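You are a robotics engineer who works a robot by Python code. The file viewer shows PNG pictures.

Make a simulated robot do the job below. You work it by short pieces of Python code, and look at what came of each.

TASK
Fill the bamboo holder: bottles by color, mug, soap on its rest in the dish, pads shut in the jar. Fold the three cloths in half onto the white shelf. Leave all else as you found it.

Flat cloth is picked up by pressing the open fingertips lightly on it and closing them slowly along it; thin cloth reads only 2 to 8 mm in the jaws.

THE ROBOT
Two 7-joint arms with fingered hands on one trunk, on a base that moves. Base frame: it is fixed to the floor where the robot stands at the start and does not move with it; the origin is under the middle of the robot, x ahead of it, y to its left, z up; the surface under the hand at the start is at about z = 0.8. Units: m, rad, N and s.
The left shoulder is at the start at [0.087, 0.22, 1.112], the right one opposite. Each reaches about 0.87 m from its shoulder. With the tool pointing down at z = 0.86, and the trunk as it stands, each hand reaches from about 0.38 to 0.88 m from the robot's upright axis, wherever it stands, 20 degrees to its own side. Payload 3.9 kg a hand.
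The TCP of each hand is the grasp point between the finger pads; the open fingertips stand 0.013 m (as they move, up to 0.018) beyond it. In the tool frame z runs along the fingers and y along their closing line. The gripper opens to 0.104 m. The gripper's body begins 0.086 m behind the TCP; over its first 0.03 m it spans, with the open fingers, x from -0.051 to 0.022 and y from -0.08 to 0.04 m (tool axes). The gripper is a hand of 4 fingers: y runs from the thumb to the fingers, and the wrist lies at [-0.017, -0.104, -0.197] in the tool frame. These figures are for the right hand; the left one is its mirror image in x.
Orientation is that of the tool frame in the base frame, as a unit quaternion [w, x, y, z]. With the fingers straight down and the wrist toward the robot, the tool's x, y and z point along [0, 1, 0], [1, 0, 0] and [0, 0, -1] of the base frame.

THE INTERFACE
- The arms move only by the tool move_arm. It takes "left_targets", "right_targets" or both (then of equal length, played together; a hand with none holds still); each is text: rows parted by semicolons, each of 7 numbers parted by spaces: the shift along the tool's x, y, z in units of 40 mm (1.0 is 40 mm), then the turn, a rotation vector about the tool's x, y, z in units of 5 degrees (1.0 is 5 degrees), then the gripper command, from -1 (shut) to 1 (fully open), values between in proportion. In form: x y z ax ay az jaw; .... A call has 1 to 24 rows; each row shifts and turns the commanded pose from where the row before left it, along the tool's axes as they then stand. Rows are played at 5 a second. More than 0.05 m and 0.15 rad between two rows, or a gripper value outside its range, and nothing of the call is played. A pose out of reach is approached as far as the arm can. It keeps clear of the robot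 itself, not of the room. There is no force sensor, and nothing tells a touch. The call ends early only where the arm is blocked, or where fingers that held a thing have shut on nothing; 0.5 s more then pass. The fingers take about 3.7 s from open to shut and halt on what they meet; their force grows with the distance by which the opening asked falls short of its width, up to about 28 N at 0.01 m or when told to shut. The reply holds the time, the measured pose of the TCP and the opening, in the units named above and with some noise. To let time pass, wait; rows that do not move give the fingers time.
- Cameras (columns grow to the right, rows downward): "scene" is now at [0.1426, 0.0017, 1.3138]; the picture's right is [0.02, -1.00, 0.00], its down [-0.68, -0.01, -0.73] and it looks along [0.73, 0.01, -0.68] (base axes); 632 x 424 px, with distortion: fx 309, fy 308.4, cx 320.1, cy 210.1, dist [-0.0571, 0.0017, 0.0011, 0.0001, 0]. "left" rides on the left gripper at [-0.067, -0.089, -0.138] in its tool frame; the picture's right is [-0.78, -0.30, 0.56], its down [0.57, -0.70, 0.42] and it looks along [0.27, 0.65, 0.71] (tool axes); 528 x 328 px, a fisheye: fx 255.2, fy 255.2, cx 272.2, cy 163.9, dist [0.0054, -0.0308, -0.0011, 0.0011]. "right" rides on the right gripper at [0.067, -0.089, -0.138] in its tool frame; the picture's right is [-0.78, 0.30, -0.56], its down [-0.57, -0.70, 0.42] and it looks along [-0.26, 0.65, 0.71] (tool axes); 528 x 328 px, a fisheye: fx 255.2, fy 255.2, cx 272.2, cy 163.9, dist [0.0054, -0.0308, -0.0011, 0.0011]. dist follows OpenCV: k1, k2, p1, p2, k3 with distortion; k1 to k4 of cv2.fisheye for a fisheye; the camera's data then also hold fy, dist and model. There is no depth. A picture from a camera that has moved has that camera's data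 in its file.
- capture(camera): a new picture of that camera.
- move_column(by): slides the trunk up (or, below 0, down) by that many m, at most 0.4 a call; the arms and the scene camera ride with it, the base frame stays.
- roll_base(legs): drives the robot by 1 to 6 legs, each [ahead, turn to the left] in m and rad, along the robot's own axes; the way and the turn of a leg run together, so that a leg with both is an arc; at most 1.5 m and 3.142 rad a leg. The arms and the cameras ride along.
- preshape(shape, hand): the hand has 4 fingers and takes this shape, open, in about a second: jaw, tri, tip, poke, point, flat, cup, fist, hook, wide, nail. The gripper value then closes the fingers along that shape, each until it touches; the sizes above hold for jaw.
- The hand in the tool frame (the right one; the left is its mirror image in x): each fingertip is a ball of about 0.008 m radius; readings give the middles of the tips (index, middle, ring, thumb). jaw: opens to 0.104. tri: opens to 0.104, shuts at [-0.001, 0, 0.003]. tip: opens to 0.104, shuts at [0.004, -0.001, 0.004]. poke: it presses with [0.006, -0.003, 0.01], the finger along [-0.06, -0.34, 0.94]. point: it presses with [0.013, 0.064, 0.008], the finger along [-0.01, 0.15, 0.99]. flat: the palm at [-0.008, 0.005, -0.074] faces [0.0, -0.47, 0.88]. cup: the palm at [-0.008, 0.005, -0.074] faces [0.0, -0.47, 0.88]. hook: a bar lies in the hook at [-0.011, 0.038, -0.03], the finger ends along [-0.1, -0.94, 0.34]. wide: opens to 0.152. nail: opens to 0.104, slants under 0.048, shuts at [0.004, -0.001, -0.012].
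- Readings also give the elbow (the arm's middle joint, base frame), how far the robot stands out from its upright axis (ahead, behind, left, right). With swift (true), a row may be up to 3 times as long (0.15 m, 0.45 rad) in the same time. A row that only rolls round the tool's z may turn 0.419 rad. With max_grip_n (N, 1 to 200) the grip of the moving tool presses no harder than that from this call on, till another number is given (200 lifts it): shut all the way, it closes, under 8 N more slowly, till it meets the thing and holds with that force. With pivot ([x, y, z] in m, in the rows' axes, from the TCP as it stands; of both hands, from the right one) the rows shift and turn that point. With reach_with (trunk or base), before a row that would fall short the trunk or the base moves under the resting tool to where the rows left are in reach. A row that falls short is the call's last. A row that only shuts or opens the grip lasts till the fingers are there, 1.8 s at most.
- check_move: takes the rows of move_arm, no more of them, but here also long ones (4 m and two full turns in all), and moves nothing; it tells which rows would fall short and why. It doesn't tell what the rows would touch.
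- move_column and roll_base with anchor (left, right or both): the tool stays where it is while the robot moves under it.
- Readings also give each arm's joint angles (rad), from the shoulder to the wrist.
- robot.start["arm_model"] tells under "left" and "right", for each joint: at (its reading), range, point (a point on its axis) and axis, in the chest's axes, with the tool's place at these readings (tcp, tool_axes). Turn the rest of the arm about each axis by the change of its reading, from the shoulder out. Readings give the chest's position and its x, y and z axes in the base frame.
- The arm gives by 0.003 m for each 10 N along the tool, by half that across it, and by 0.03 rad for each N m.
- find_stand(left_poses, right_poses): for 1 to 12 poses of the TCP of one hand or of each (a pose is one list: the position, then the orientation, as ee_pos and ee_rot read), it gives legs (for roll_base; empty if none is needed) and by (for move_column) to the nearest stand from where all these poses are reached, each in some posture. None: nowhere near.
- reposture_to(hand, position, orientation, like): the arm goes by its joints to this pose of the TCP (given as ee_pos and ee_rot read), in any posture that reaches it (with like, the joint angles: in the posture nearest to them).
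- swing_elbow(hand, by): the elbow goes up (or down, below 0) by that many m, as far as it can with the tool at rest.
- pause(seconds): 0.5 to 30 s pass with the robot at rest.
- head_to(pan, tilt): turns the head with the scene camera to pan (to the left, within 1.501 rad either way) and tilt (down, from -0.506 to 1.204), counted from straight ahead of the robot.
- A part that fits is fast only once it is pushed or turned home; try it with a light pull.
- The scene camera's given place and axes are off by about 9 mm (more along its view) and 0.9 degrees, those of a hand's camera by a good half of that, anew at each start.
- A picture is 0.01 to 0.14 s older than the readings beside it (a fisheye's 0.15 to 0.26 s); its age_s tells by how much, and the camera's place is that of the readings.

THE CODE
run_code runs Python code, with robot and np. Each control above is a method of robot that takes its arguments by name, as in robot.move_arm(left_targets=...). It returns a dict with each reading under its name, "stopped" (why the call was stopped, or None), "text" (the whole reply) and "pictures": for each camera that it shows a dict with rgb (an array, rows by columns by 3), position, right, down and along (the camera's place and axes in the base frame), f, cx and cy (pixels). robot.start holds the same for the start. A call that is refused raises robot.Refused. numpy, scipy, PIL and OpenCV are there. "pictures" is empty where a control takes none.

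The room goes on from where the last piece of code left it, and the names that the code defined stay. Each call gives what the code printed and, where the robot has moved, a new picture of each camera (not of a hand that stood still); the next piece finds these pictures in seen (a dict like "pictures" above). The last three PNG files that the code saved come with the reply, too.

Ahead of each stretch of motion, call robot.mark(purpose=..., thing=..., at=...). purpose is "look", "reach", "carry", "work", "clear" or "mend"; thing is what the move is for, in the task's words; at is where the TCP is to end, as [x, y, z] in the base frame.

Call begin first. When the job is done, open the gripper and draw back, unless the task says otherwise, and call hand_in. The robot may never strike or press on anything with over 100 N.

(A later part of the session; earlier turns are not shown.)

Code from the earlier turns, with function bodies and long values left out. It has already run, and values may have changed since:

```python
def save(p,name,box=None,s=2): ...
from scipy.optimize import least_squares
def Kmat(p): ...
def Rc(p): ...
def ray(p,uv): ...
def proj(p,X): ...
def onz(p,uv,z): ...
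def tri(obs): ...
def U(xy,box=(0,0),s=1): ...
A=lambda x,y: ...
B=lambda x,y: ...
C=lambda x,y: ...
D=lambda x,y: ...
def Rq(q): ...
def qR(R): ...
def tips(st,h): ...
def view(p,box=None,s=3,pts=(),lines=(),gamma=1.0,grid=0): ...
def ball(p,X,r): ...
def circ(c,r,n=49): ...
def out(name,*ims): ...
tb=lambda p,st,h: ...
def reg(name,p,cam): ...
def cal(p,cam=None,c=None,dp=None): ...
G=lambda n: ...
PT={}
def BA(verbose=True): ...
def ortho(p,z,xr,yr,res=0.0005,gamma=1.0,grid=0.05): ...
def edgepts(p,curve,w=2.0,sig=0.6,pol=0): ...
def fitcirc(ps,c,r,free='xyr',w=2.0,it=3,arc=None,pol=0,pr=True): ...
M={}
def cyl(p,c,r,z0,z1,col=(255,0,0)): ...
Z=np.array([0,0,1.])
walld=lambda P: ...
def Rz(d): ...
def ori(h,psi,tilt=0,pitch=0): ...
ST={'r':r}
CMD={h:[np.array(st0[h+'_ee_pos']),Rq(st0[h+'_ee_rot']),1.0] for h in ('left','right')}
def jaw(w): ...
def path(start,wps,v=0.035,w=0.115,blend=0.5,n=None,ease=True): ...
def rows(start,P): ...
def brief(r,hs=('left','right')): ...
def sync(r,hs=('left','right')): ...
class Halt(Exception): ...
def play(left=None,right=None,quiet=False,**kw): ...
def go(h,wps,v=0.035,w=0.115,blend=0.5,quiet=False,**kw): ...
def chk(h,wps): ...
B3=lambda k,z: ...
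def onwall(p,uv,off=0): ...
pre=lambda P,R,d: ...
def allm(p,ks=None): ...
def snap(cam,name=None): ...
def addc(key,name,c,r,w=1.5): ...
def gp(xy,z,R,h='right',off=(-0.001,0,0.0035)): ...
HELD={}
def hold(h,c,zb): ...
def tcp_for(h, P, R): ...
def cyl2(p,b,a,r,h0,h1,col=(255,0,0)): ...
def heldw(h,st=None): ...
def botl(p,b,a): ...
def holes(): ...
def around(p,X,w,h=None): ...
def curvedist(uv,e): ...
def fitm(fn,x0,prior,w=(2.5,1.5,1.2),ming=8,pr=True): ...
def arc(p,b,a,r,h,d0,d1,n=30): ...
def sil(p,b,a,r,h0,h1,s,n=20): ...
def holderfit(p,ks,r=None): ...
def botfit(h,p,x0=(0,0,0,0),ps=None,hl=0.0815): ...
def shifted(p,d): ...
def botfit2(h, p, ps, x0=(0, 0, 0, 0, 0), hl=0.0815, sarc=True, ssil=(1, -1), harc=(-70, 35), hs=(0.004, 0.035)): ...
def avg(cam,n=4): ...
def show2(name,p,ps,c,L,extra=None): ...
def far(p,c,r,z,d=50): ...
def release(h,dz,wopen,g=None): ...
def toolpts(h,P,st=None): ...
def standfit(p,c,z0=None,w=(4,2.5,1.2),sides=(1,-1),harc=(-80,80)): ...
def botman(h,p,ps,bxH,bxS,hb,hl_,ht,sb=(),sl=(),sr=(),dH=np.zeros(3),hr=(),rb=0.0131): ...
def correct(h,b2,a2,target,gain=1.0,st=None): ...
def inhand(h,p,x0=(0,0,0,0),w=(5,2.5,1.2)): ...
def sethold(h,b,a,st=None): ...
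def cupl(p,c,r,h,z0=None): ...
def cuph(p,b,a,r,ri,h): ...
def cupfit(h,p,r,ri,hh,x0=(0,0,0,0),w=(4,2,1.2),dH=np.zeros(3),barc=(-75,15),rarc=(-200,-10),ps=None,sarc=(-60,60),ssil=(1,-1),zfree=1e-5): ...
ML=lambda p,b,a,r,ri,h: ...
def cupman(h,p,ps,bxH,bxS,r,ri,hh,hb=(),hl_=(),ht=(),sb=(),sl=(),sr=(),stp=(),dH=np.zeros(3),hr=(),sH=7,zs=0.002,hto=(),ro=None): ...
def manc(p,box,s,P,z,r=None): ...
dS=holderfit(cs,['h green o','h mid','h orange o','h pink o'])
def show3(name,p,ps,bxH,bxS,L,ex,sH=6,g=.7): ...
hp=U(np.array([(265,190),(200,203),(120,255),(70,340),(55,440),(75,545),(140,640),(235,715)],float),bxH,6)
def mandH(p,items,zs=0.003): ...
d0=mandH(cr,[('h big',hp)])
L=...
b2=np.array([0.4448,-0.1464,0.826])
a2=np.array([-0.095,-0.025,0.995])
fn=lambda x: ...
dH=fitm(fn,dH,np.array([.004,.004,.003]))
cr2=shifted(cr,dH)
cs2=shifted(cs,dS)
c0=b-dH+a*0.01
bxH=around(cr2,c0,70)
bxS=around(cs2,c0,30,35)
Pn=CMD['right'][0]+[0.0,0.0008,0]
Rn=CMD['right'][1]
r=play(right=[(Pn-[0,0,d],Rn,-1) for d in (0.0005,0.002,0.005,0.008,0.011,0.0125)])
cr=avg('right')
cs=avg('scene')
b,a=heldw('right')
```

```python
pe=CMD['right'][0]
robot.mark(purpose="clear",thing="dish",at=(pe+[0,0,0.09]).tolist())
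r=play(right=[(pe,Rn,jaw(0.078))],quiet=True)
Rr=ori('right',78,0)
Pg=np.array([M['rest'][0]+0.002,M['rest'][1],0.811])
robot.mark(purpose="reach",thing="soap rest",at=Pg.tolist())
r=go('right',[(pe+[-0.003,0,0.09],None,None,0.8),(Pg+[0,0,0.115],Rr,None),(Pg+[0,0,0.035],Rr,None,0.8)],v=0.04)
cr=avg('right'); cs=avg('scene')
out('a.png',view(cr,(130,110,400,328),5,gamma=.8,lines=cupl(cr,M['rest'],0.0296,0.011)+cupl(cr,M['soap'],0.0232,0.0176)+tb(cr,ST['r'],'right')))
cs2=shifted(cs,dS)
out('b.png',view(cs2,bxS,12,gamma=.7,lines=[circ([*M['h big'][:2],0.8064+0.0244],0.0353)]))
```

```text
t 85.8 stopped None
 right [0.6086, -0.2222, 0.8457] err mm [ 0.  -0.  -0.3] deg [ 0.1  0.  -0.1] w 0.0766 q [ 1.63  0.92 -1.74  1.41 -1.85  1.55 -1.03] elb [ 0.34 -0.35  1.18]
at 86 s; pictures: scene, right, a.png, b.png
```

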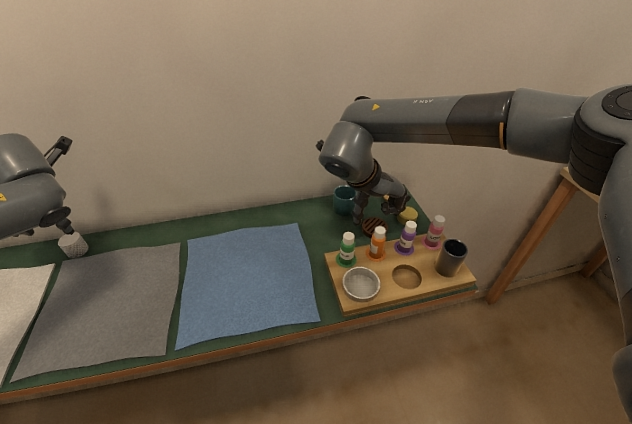

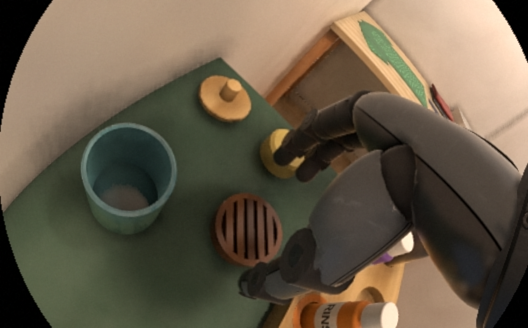

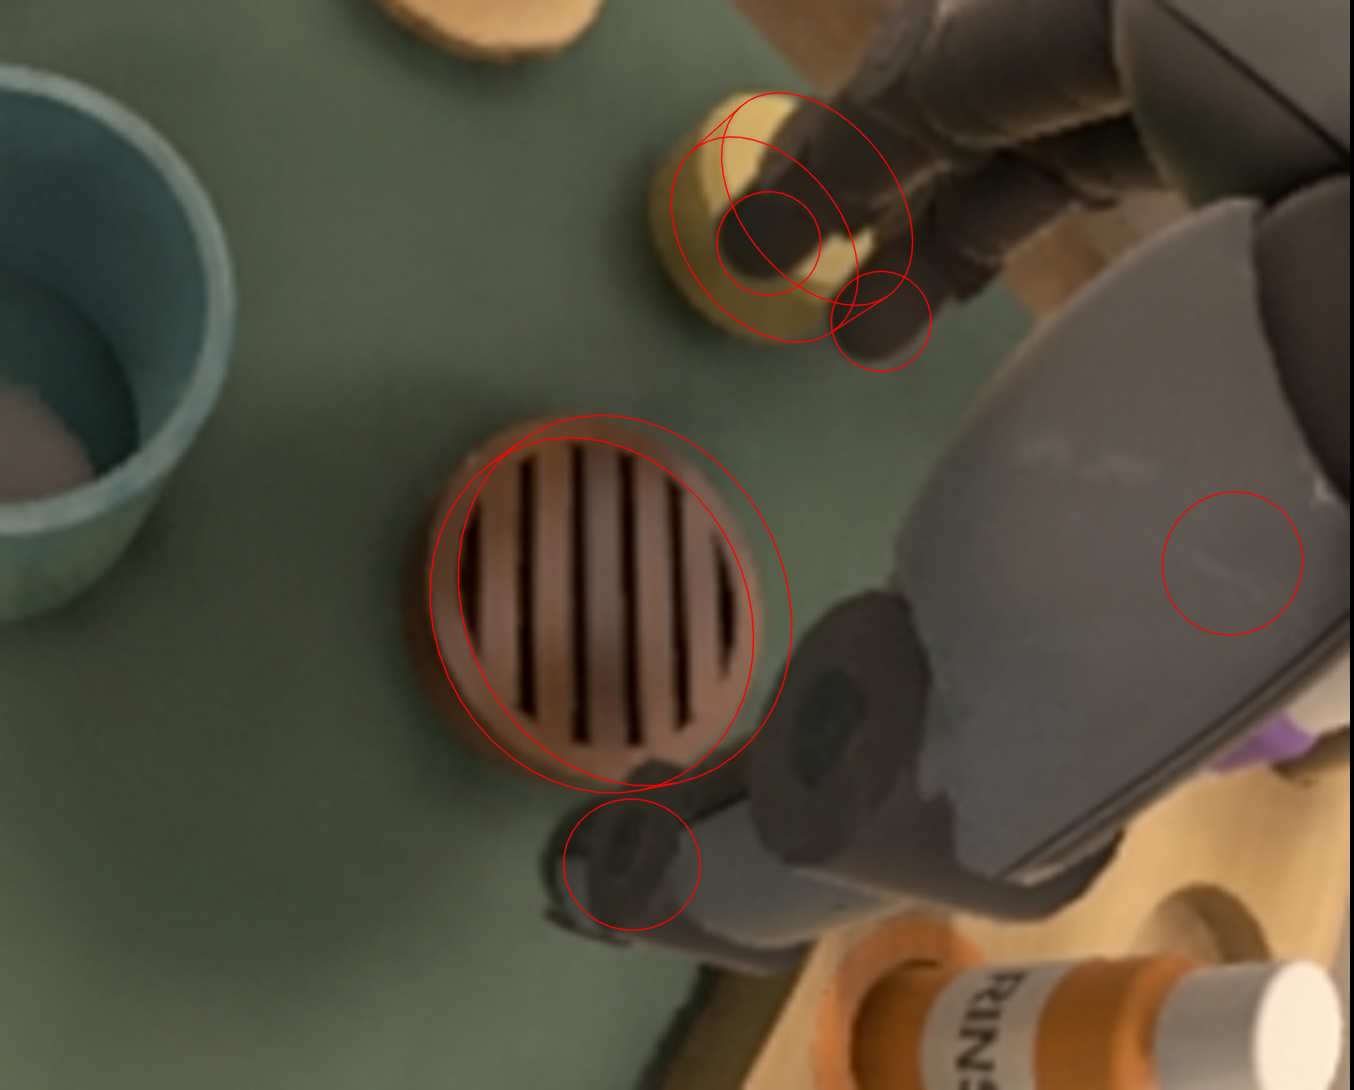

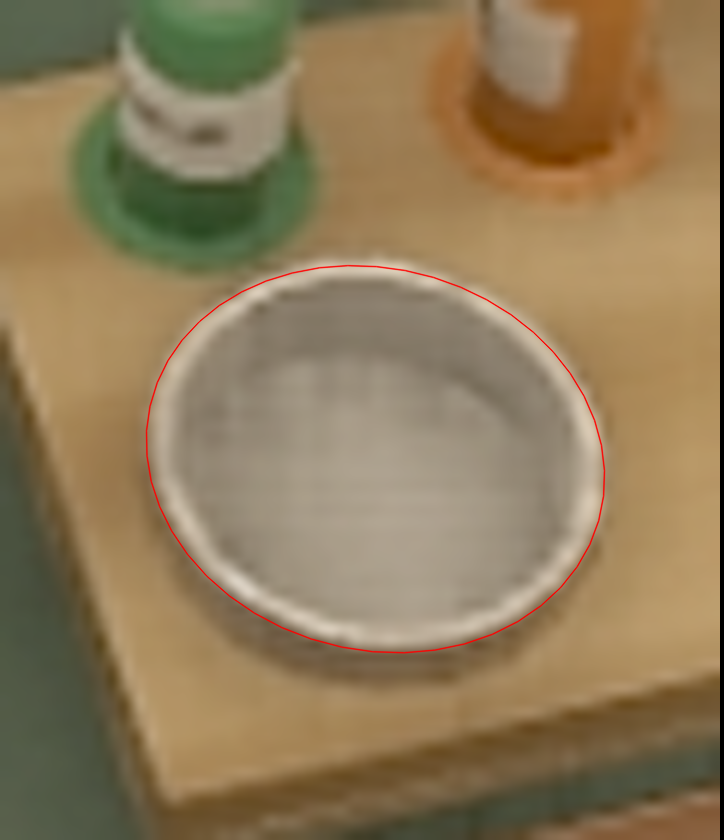

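```python
xr=manc(cr,(130,110),5,[(432,560),(445,490),(490,435),(570,412),(650,435),(720,500),(760,590),(762,660),(745,730),(440,650),(490,730),(560,775)],0.811)
d0=np.r_[xr[:2]-M['rest'][:2],0]
fn=lambda x:[(cr,circ(M['rest'][:3]+x,0.0296)),(cr,circ(M['jar'][:3]+x,0.0274)),(cr,circ(M['lid'][:3]+x,0.0279)),(cr,arc(cr,M['h orange'][:3]+x,Z,0.021,0,30,130,30))]
dd=fitm(fn,d0,np.array([.004,.004,.003]),w=(3,2,1.2))
out('a.png',view(cr,(60,50,400,328),4,gamma=.8,lines=[l[1] for l in fn(dd)]))
```

```text
circle [ 0.6099 -0.2183  0.0294] [-0.8  0.3  0.8  0.5 -0.1 -0.8 -0.5 -0.2  1.5 -0.2 -0.1 -0.3]
fit mm [ 3.   1.3 -4.3] med res px 0.27 [46, 30, 38, 6]
at 86 s; pictures: a.png
```

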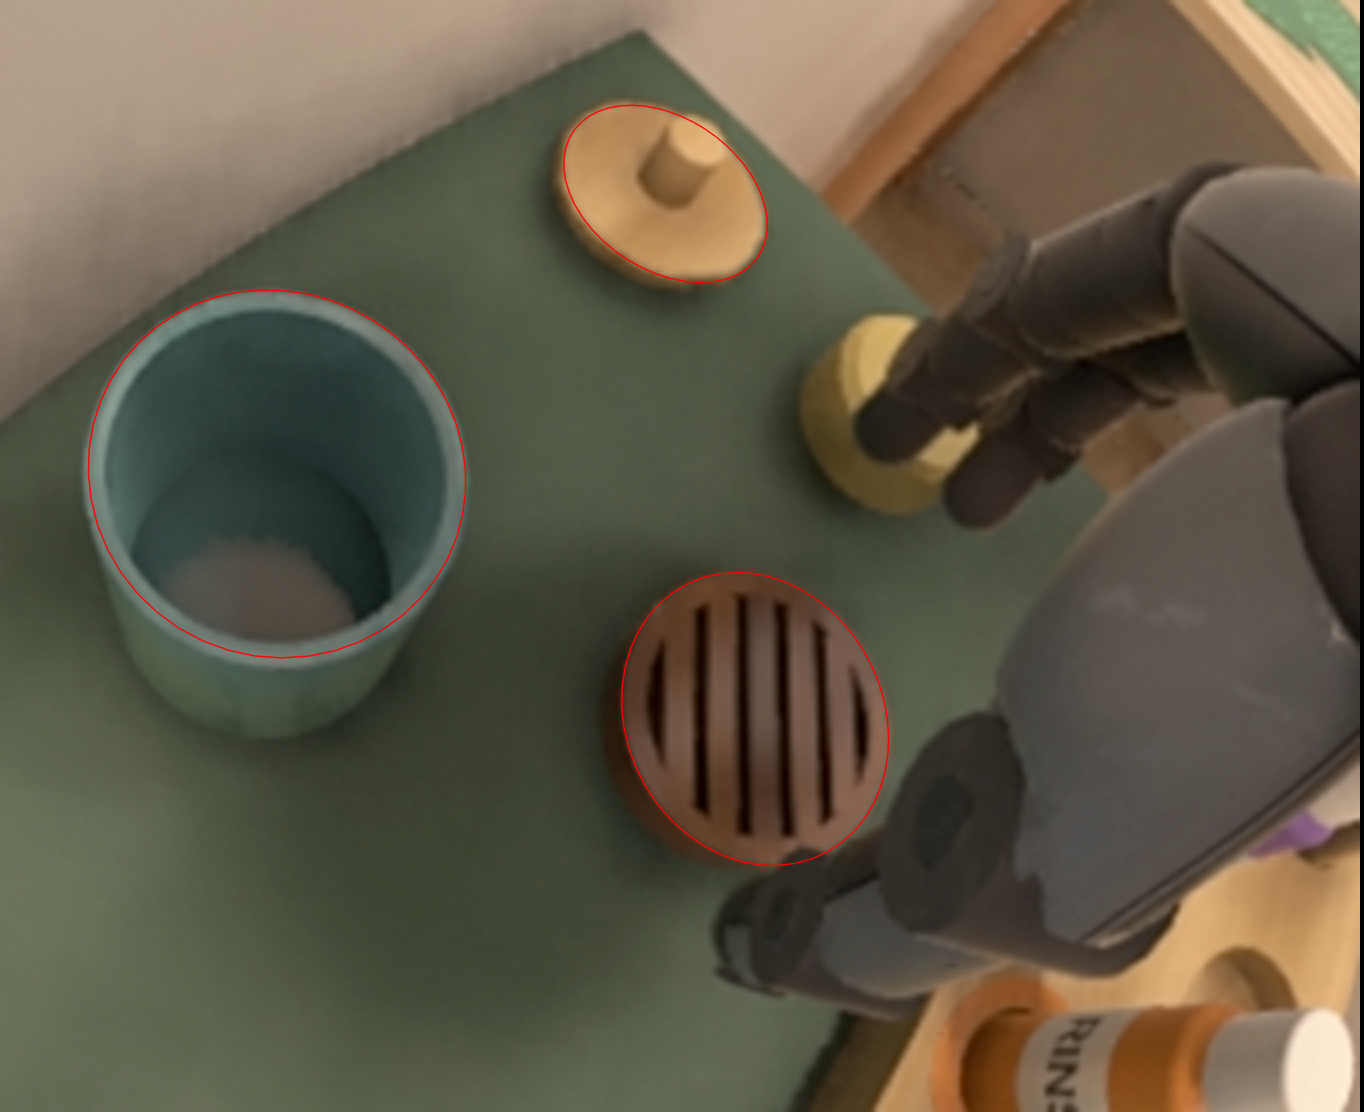

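```python
Pg=np.array([0.6098,-0.2198,0.8095])
robot.mark(purpose="reach",thing="soap rest",at=Pg.tolist())
r=go('right',[(Pg+[0,0,0.008],Rr,jaw(0.075)),(Pg,Rr,None,0.3)],v=0.016)
print(r['right_fingertips'])
cr=avg('right')
out('a.png',view(cr,(170,120,360,310),5,gamma=.7,lines=tb(cr,ST['r'],'right')))
```

```text
t 87.1 stopped None
 right [0.6104, -0.2203, 0.8093] err mm [ 0.6 -0.5 -0.2] deg [ 0.1 -0.1 -0.1] w 0.0736 q [ 1.57  0.87 -1.76  1.36 -1.88  1.5  -1.  ] elb [ 0.35 -0.34  1.16]
[[0.0107, 0.0451, 0.0038], [-0.0116, 0.0464, 0.0036], [-0.0301, -0.0073, -0.0544], [0.0003, -0.0461, 0.0033]]
at 87 s; pictures: scene, right, a.png
```

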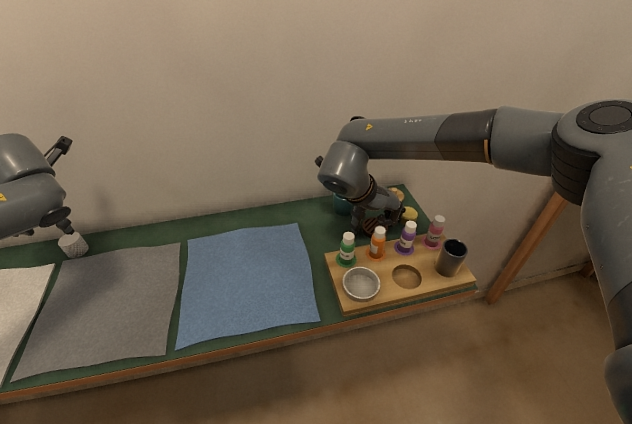

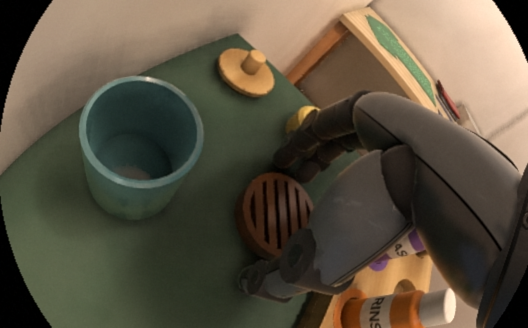

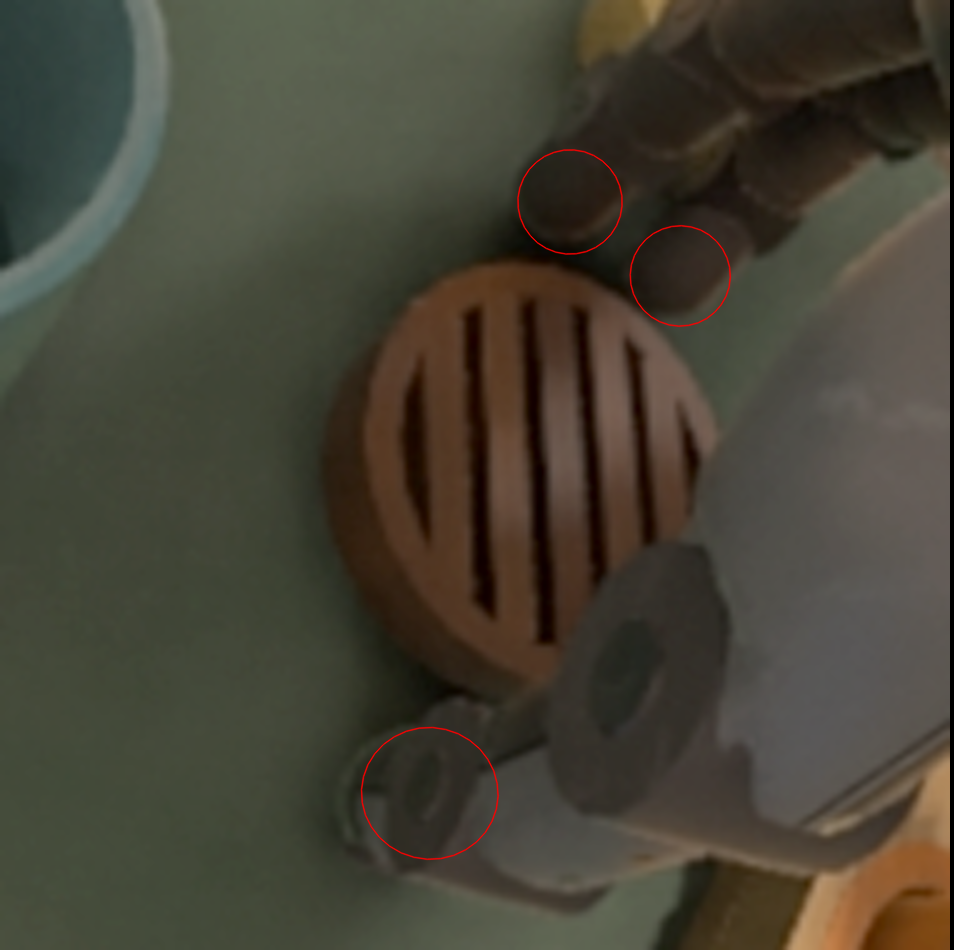

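```python
Pg=Pg-[0,0,0.002]
r=play(right=[(Pg,Rr,jaw(0.07)),(Pg,Rr,-1.0)],max_grip_n=8); print(r['right_fingertips'])
cr=avg('right')
out('a.png',view(cr,(170,120,360,310),5,gamma=.7,lines=tb(cr,ST['r'],'right')))
```

```text
t 88.4 stopped None
 right [0.61, -0.2205, 0.809] err mm [ 0.2 -0.7  1.5] deg [-0.1 -0.1  0. ] w 0.0529 q [ 1.57  0.87 -1.76  1.37 -1.89  1.5  -1.  ] elb [ 0.35 -0.34  1.16]
[[0.0103, 0.034, 0.0035], [-0.0108, 0.0362, 0.0041], [-0.0298, -0.007, -0.0617], [-0.0001, -0.0333, 0.0027]]
at 88 s; pictures: scene, right, a.png
```

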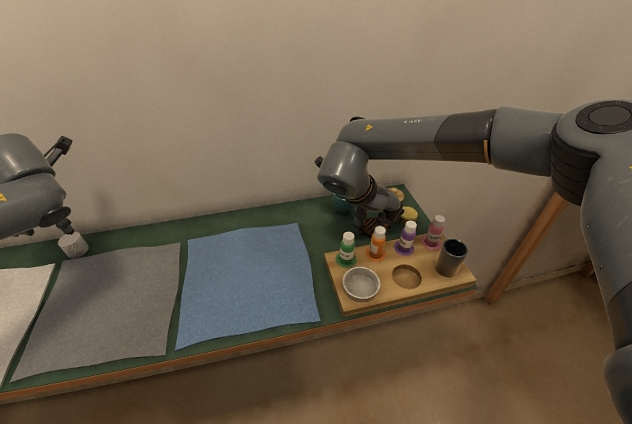

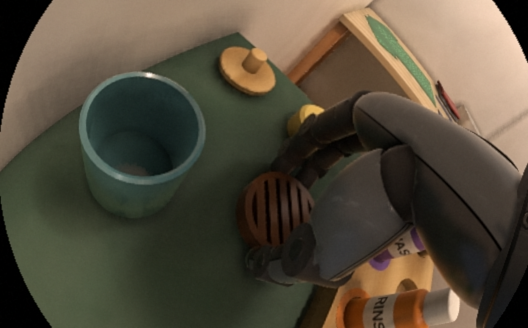

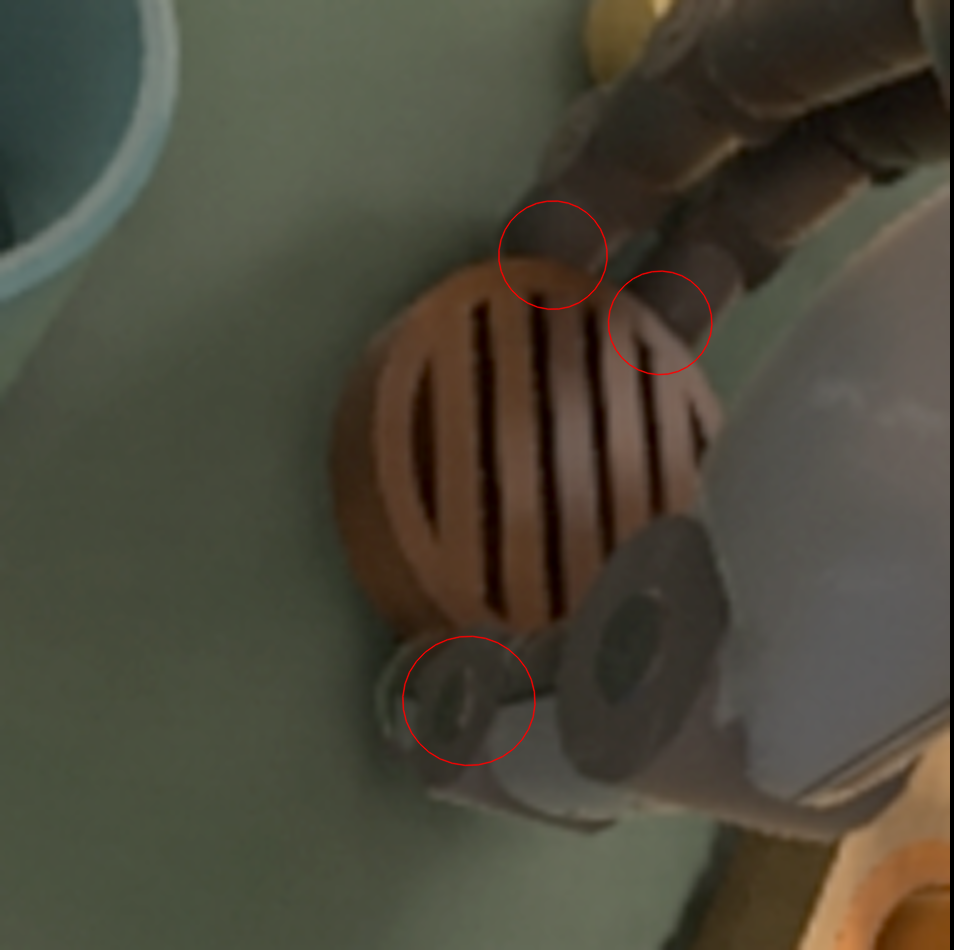

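```python
HELD['right']={'b':np.array([-0.0005,0.0005,0.0115]),'a':np.array([0,0,-1.])}
ZD=0.8064+0.0244
dHd=np.array([0.0038,0.0018,0.0])
Ph,Rh=tcp_for('right',B3('h big',ZD+0.005)+dHd,ori('right',78,0))
robot.mark(purpose="carry",thing="soap rest",at=(Ph-[0,0,0.005]).tolist())
r=go('right',[(Pg+[0,0,0.025],None,None,0.4),(Pg+[-0.005,0,0.118],None,None),(np.array([Ph[0]-0.003,Ph[1],0.93]),Rh,None),(Ph+[-0.002,0,0.03],Rh,None,0.9),(Ph,Rh,None,0.5)],v=0.035)
cr=avg('right'); cs=avg('scene'); b,a=heldw('right'); print(r['right_fingertips'])
fn=lambda x:[(cr,arc(cr,M['h green'][:3]+x,Z,0.021,0,-120,100,50)),(cr,arc(cr,B3('h big',ZD)+x,Z,0.0353,0,-120,-15,30)),(cr,np.linspace(PT['holder FL'],PT['holder NL'],40)[3:30]+x)]
dH=fitm(fn,dHd,np.array([.004,.004,.002]))
cr2=shifted(cr,dH); cs2=shifted(cs,dS); c0=b-dH; bxH=around(cr2,c0,70); bxS=around(cs2,c0,30,35)
dishc=[circ(B3('h big',ZD),0.0353),circ(B3('h big',ZD),0.0324),circ(M['h green'][:3],0.021)]
show3('b.png',cr2,cs2,bxH,bxS,ML(cr2,b-dH,a,.0296,.0296,.011)+ML(cs2,b-dH,a,.0296,.0296,.011),dishc); show3('c.png',cr2,cs2,bxH,bxS,[],[])
print(b-dH,a,M['h big'])
```

```text
t 91.6 stopped None
 right [0.4536, -0.145, 0.8465] err mm [-0.3 -0.7 -0.8] deg [ 0.1 -0.1 -0.1] w 0.0525 q [ 1.68  0.94 -1.72  1.93 -1.78  1.71 -0.56] elb [ 0.34 -0.35  1.19]
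[[0.0103, 0.034, 0.0035], [-0.0108, 0.0362, 0.0041], [-0.0293, -0.0052, -0.064], [-0.0001, -0.0333, 0.0027]]
fit mm [3.  3.2 0.7] med res px 0.22 [34, 21, 26]
[ 0.4503 -0.1488  0.8343] [-0.0017 -0.0023  1.    ] [ 0.4498 -0.1467  0.8204  0.0355]
at 92 s; pictures: scene, right, b.png, c.png
```

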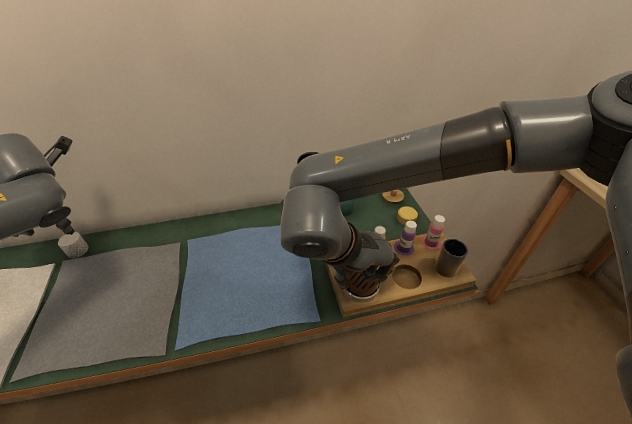

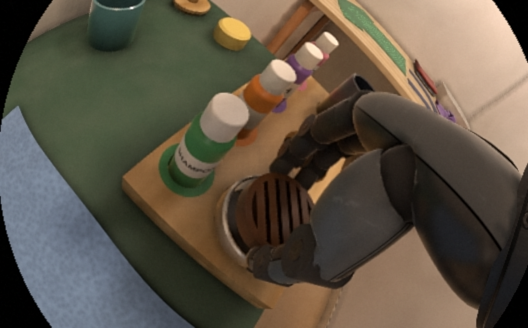

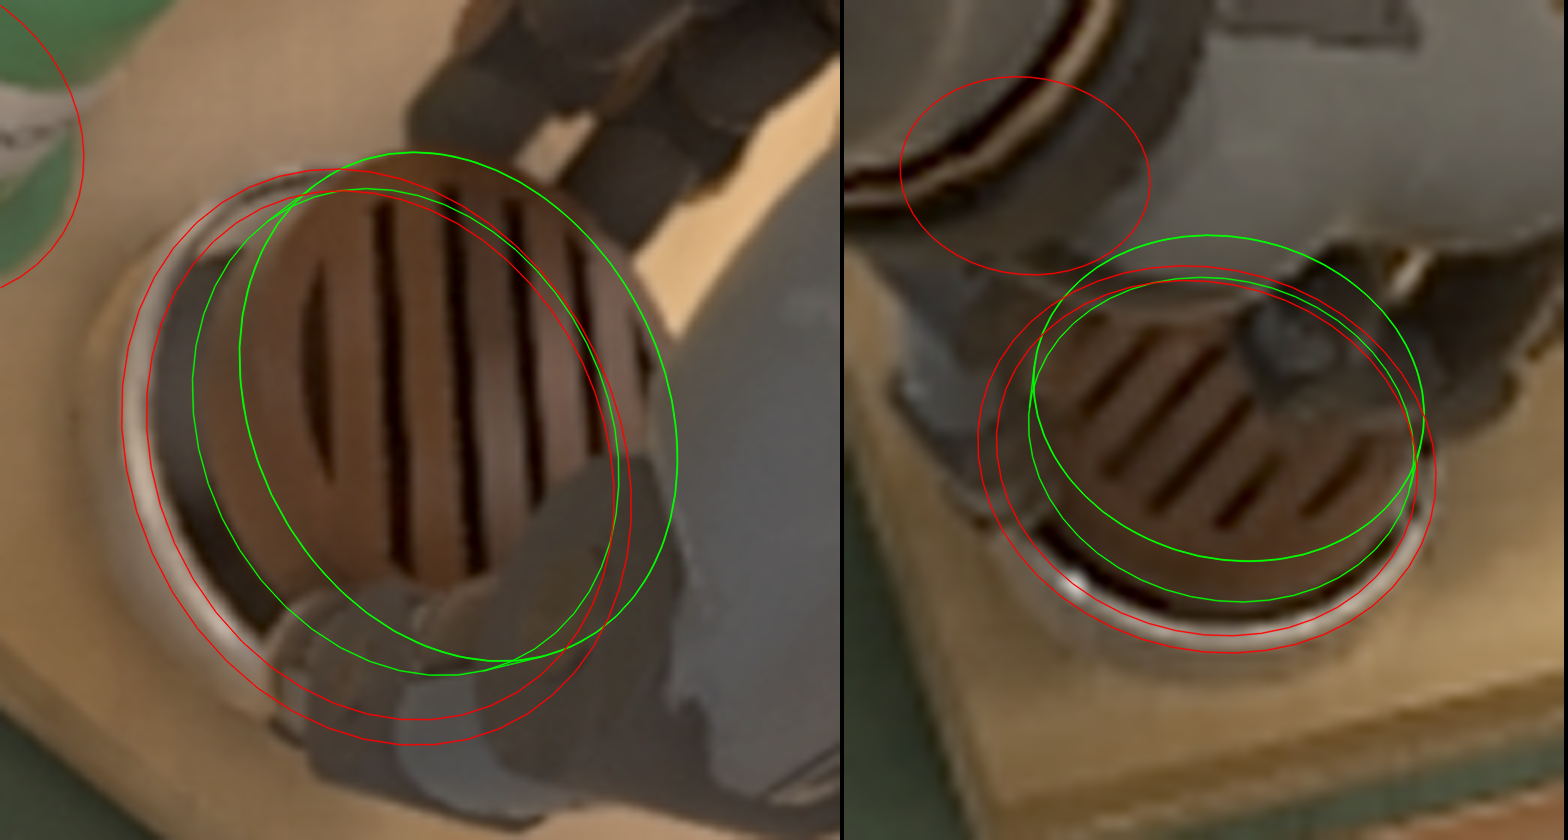

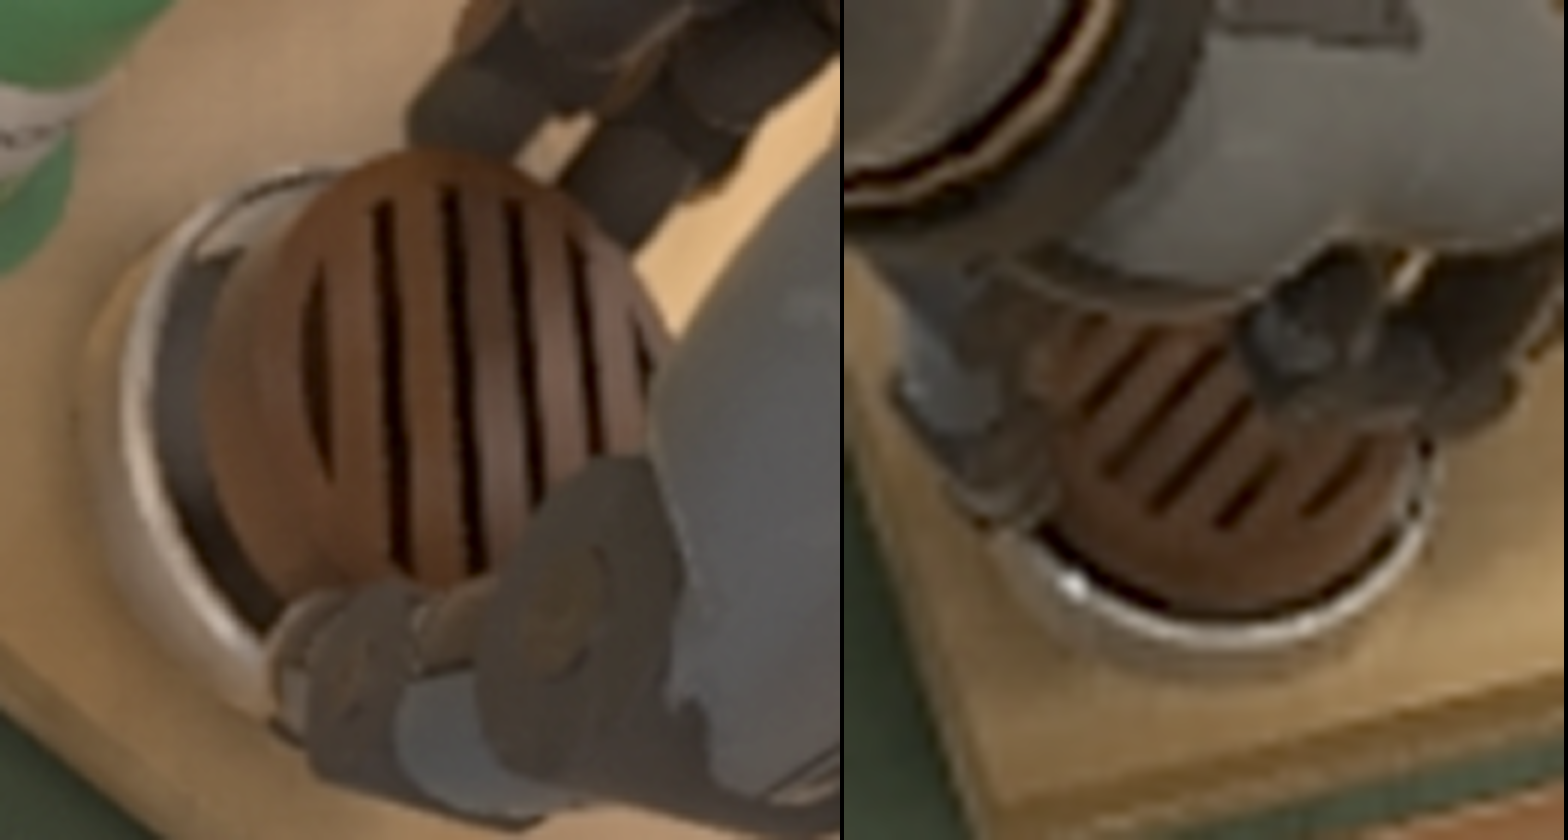

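```python
Pn=CMD['right'][0]+[0.0004,0.0013,0]; Rn=CMD['right'][1]
r=play(right=[(Pn-[0,0,d],Rn,-1) for d in (0.001,0.003,0.005,0.0055)])
pe=CMD['right'][0]
robot.mark(purpose="clear",thing="soap rest",at=(pe+[0,0,0.085]).tolist())
r=play(right=[(pe,Rn,jaw(0.068))])
cr=avg('right'); cs=avg('scene')
show3('c.png',cr,cs,bxH,bxS,[],[])
```

```text
t 92.6 stopped None
 right [0.454, -0.144, 0.8435] err mm [-0.3 -1.   1.7] deg [-0.1 -0.1 -0.1] w 0.0525 q [ 1.68  0.93 -1.73  1.92 -1.79  1.71 -0.55] elb [ 0.34 -0.35  1.19]
t 94.1 stopped None
 right [0.4542, -0.1436, 0.8414] err mm [-0.1 -0.6 -0.4] deg [ 0.1 -0.1  0. ] w 0.0699 q [ 1.67  0.93 -1.73  1.92 -1.79  1.71 -0.55] elb [ 0.34 -0.35  1.19]
at 94 s; pictures: scene, right, c.png
```

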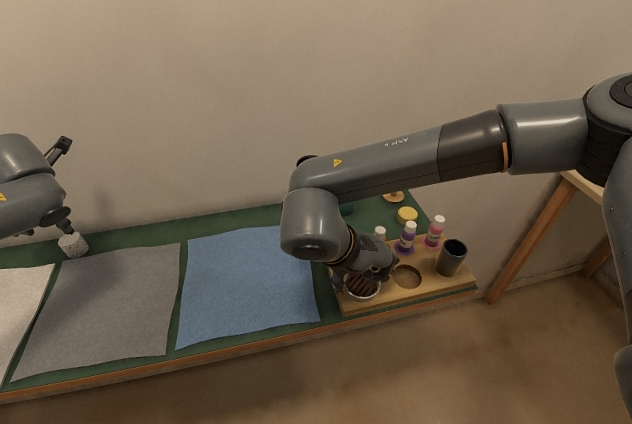

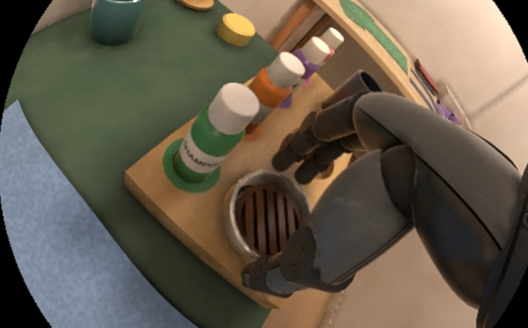

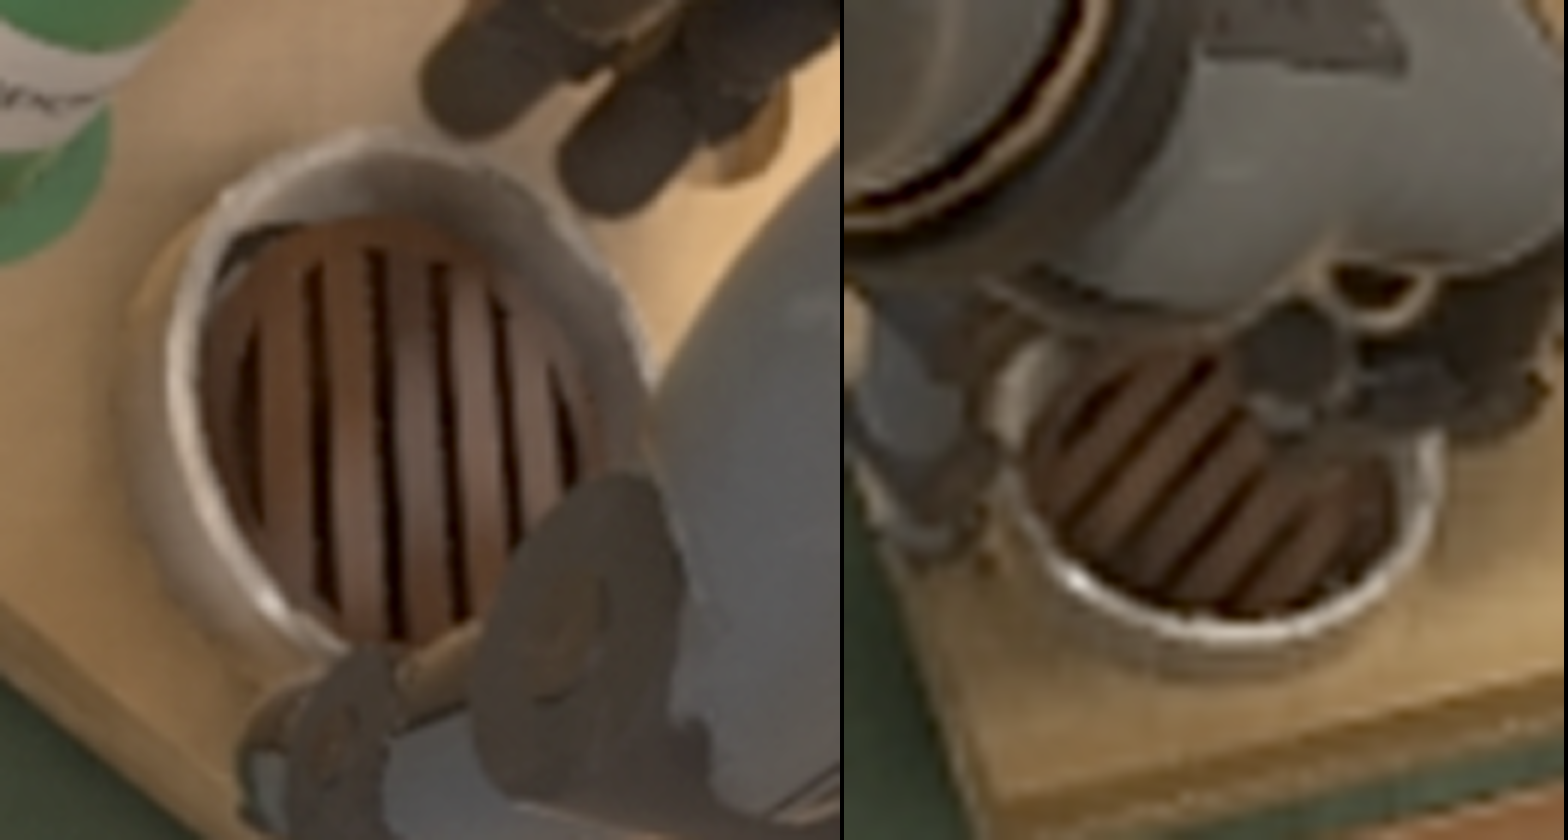

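```python
Pg=np.array([M['soap'][0]+0.003,M['soap'][1]+0.001,0.813])
robot.mark(purpose="reach",thing="soap",at=Pg.tolist())
r=go('right',[(pe+[-0.003,0,0.085],None,None,0.8),(Pg+[0,0,0.112],Rr,jaw(0.064)),(Pg+[0,0,0.035],Rr,None,0.8)],v=0.04)
cr=avg('right'); cs=avg('scene')
out('a.png',view(cr,(130,110,400,328),5,gamma=.8,lines=cupl(cr,M['soap'][:2]+[0.003,0.001],0.0232,0.0176,0.798)+tb(cr,ST['r'],'right')))
cs2=shifted(cs,dS)
out('b.png',view(cs2,bxS,12,gamma=.7,lines=[circ([*M['h big'][:2],ZD],0.0353),circ([*M['h big'][:2],0.8204],0.0296)]))
```

```text
t 97.1 stopped None
 right [0.6334, -0.3088, 0.8476] err mm [ 0.9 -0.6 -0.4] deg [0. 0. 0.] w 0.0655 q [ 1.6   1.05 -1.76  1.33 -1.88  1.44 -1.21] elb [ 0.32 -0.39  1.18]
at 97 s; pictures: scene, right, a.png, b.png
```

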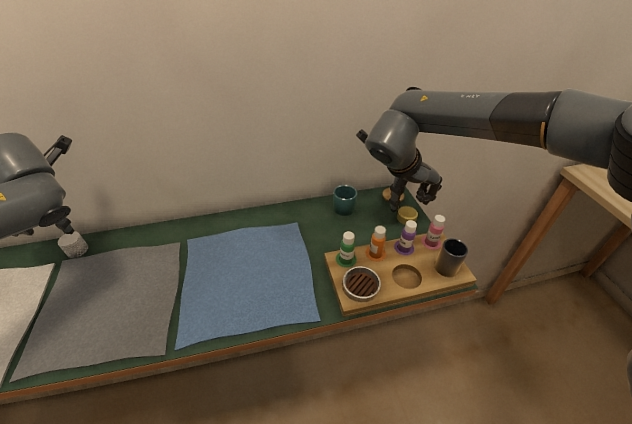

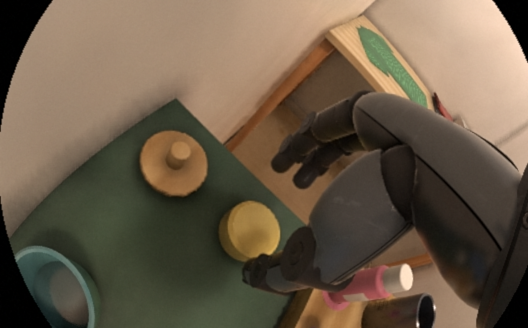

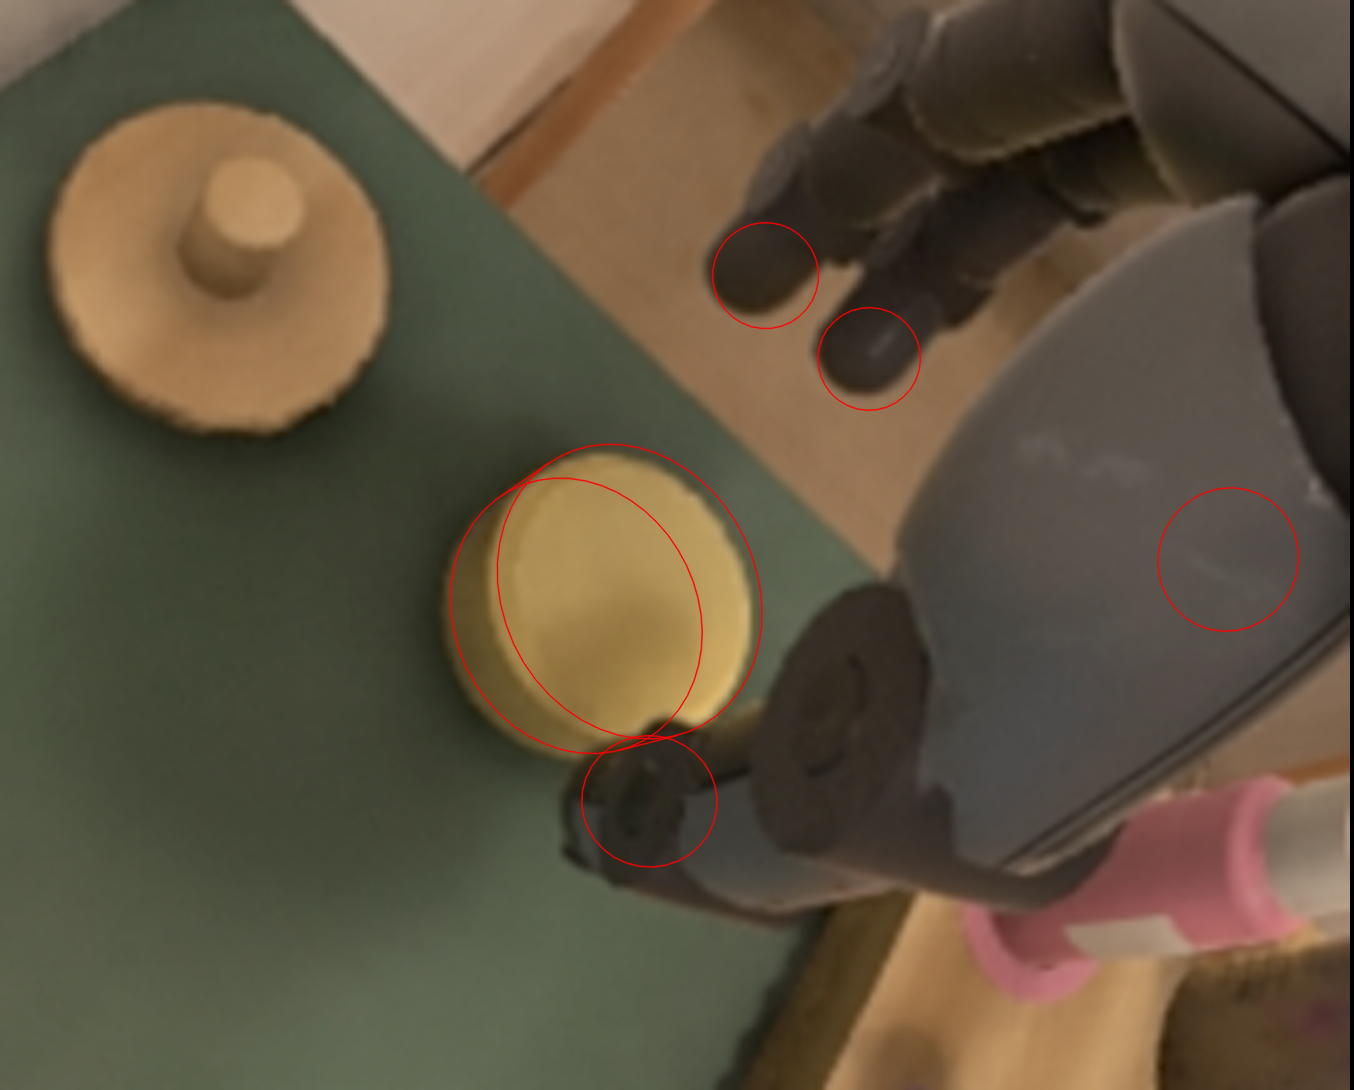

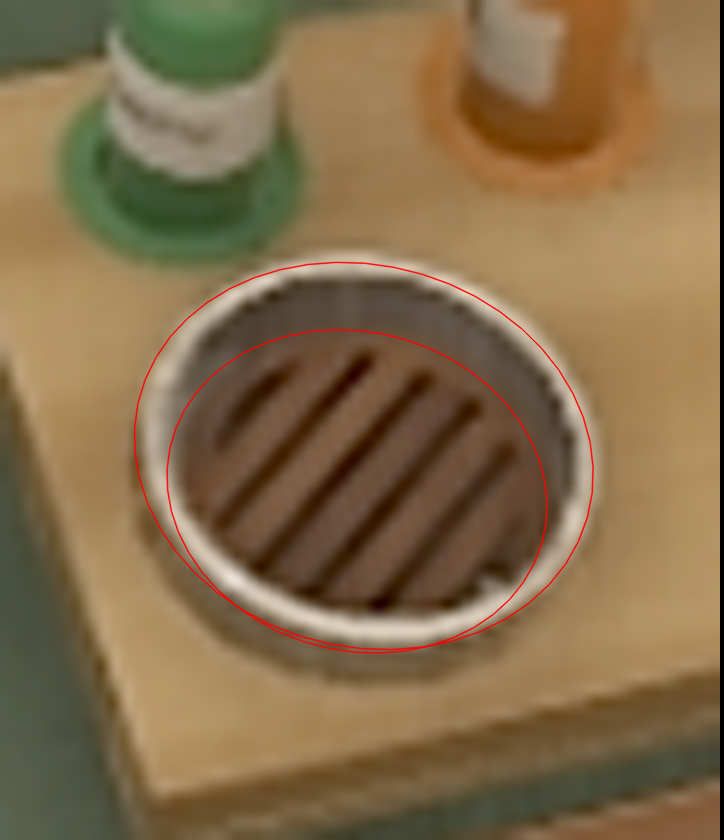

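```python
Pg=np.array([0.6330,-0.3068,0.8122])
go('right',[(Pg+[0,0,0.006],Rr,jaw(0.06)),(Pg,Rr,None,0.3)],v=0.016,quiet=True)
r=play(right=[(Pg,Rr,-1.0)],max_grip_n=8); print(r['right_fingertips'])
assert 0.035<r['right_gripper_width']<0.05
HELD['right']={'b':np.array([-0.0005,0.0,0.0145]),'a':np.array([0,0,-1.])}
Ph,Rh=tcp_for('right',B3('h big',ZD+0.002)+[0.004,0.0028,0],ori('right',78,0))
robot.mark(purpose="carry",thing="soap",at=(Ph-[0,0,0.005]).tolist())
r=go('right',[(Pg+[0,0,0.025],None,None,0.4),(Pg+[-0.005,0,0.116],None,None),(np.array([Ph[0]+0.003,Ph[1]-0.005,0.93]),Rh,None),(Ph+[-0.002,0,0.03],Rh,None,0.9),(Ph,Rh,None,0.5)],v=0.035)
cr=avg('right'); cs=avg('scene'); b,a=heldw('right'); print(r['right_fingertips'])
show3('c.png',cr,cs,bxH,bxS,[],[])
```

```text
t 100.2 stopped None
 right [0.6337, -0.3071, 0.8121] err mm [ 0.7 -0.3 -0.1] deg [-0.1 -0.   0. ] w 0.0374 q [ 1.54  1.01 -1.78  1.3  -1.9   1.4  -1.18] elb [ 0.33 -0.38  1.16]
[[0.0091, 0.0232, 0.0033], [-0.0102, 0.0254, 0.0044], [-0.0298, -0.0068, -0.0585], [0.0002, -0.0314, 0.0027]]
t 103.8 stopped None
 right [0.4548, -0.1448, 0.8473] err mm [ 0.5 -1.   0. ] deg [ 0.  -0.1 -0.1] w 0.0374 q [ 1.7   0.94 -1.74  1.92 -1.77  1.7  -0.56] elb [ 0.34 -0.35  1.19]
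[[0.0091, 0.0232, 0.0033], [-0.0102, 0.0254, 0.0044], [-0.0293, -0.0045, -0.0653], [0.0002, -0.0314, 0.0027]]
at 104 s; pictures: scene, right, c.png
```

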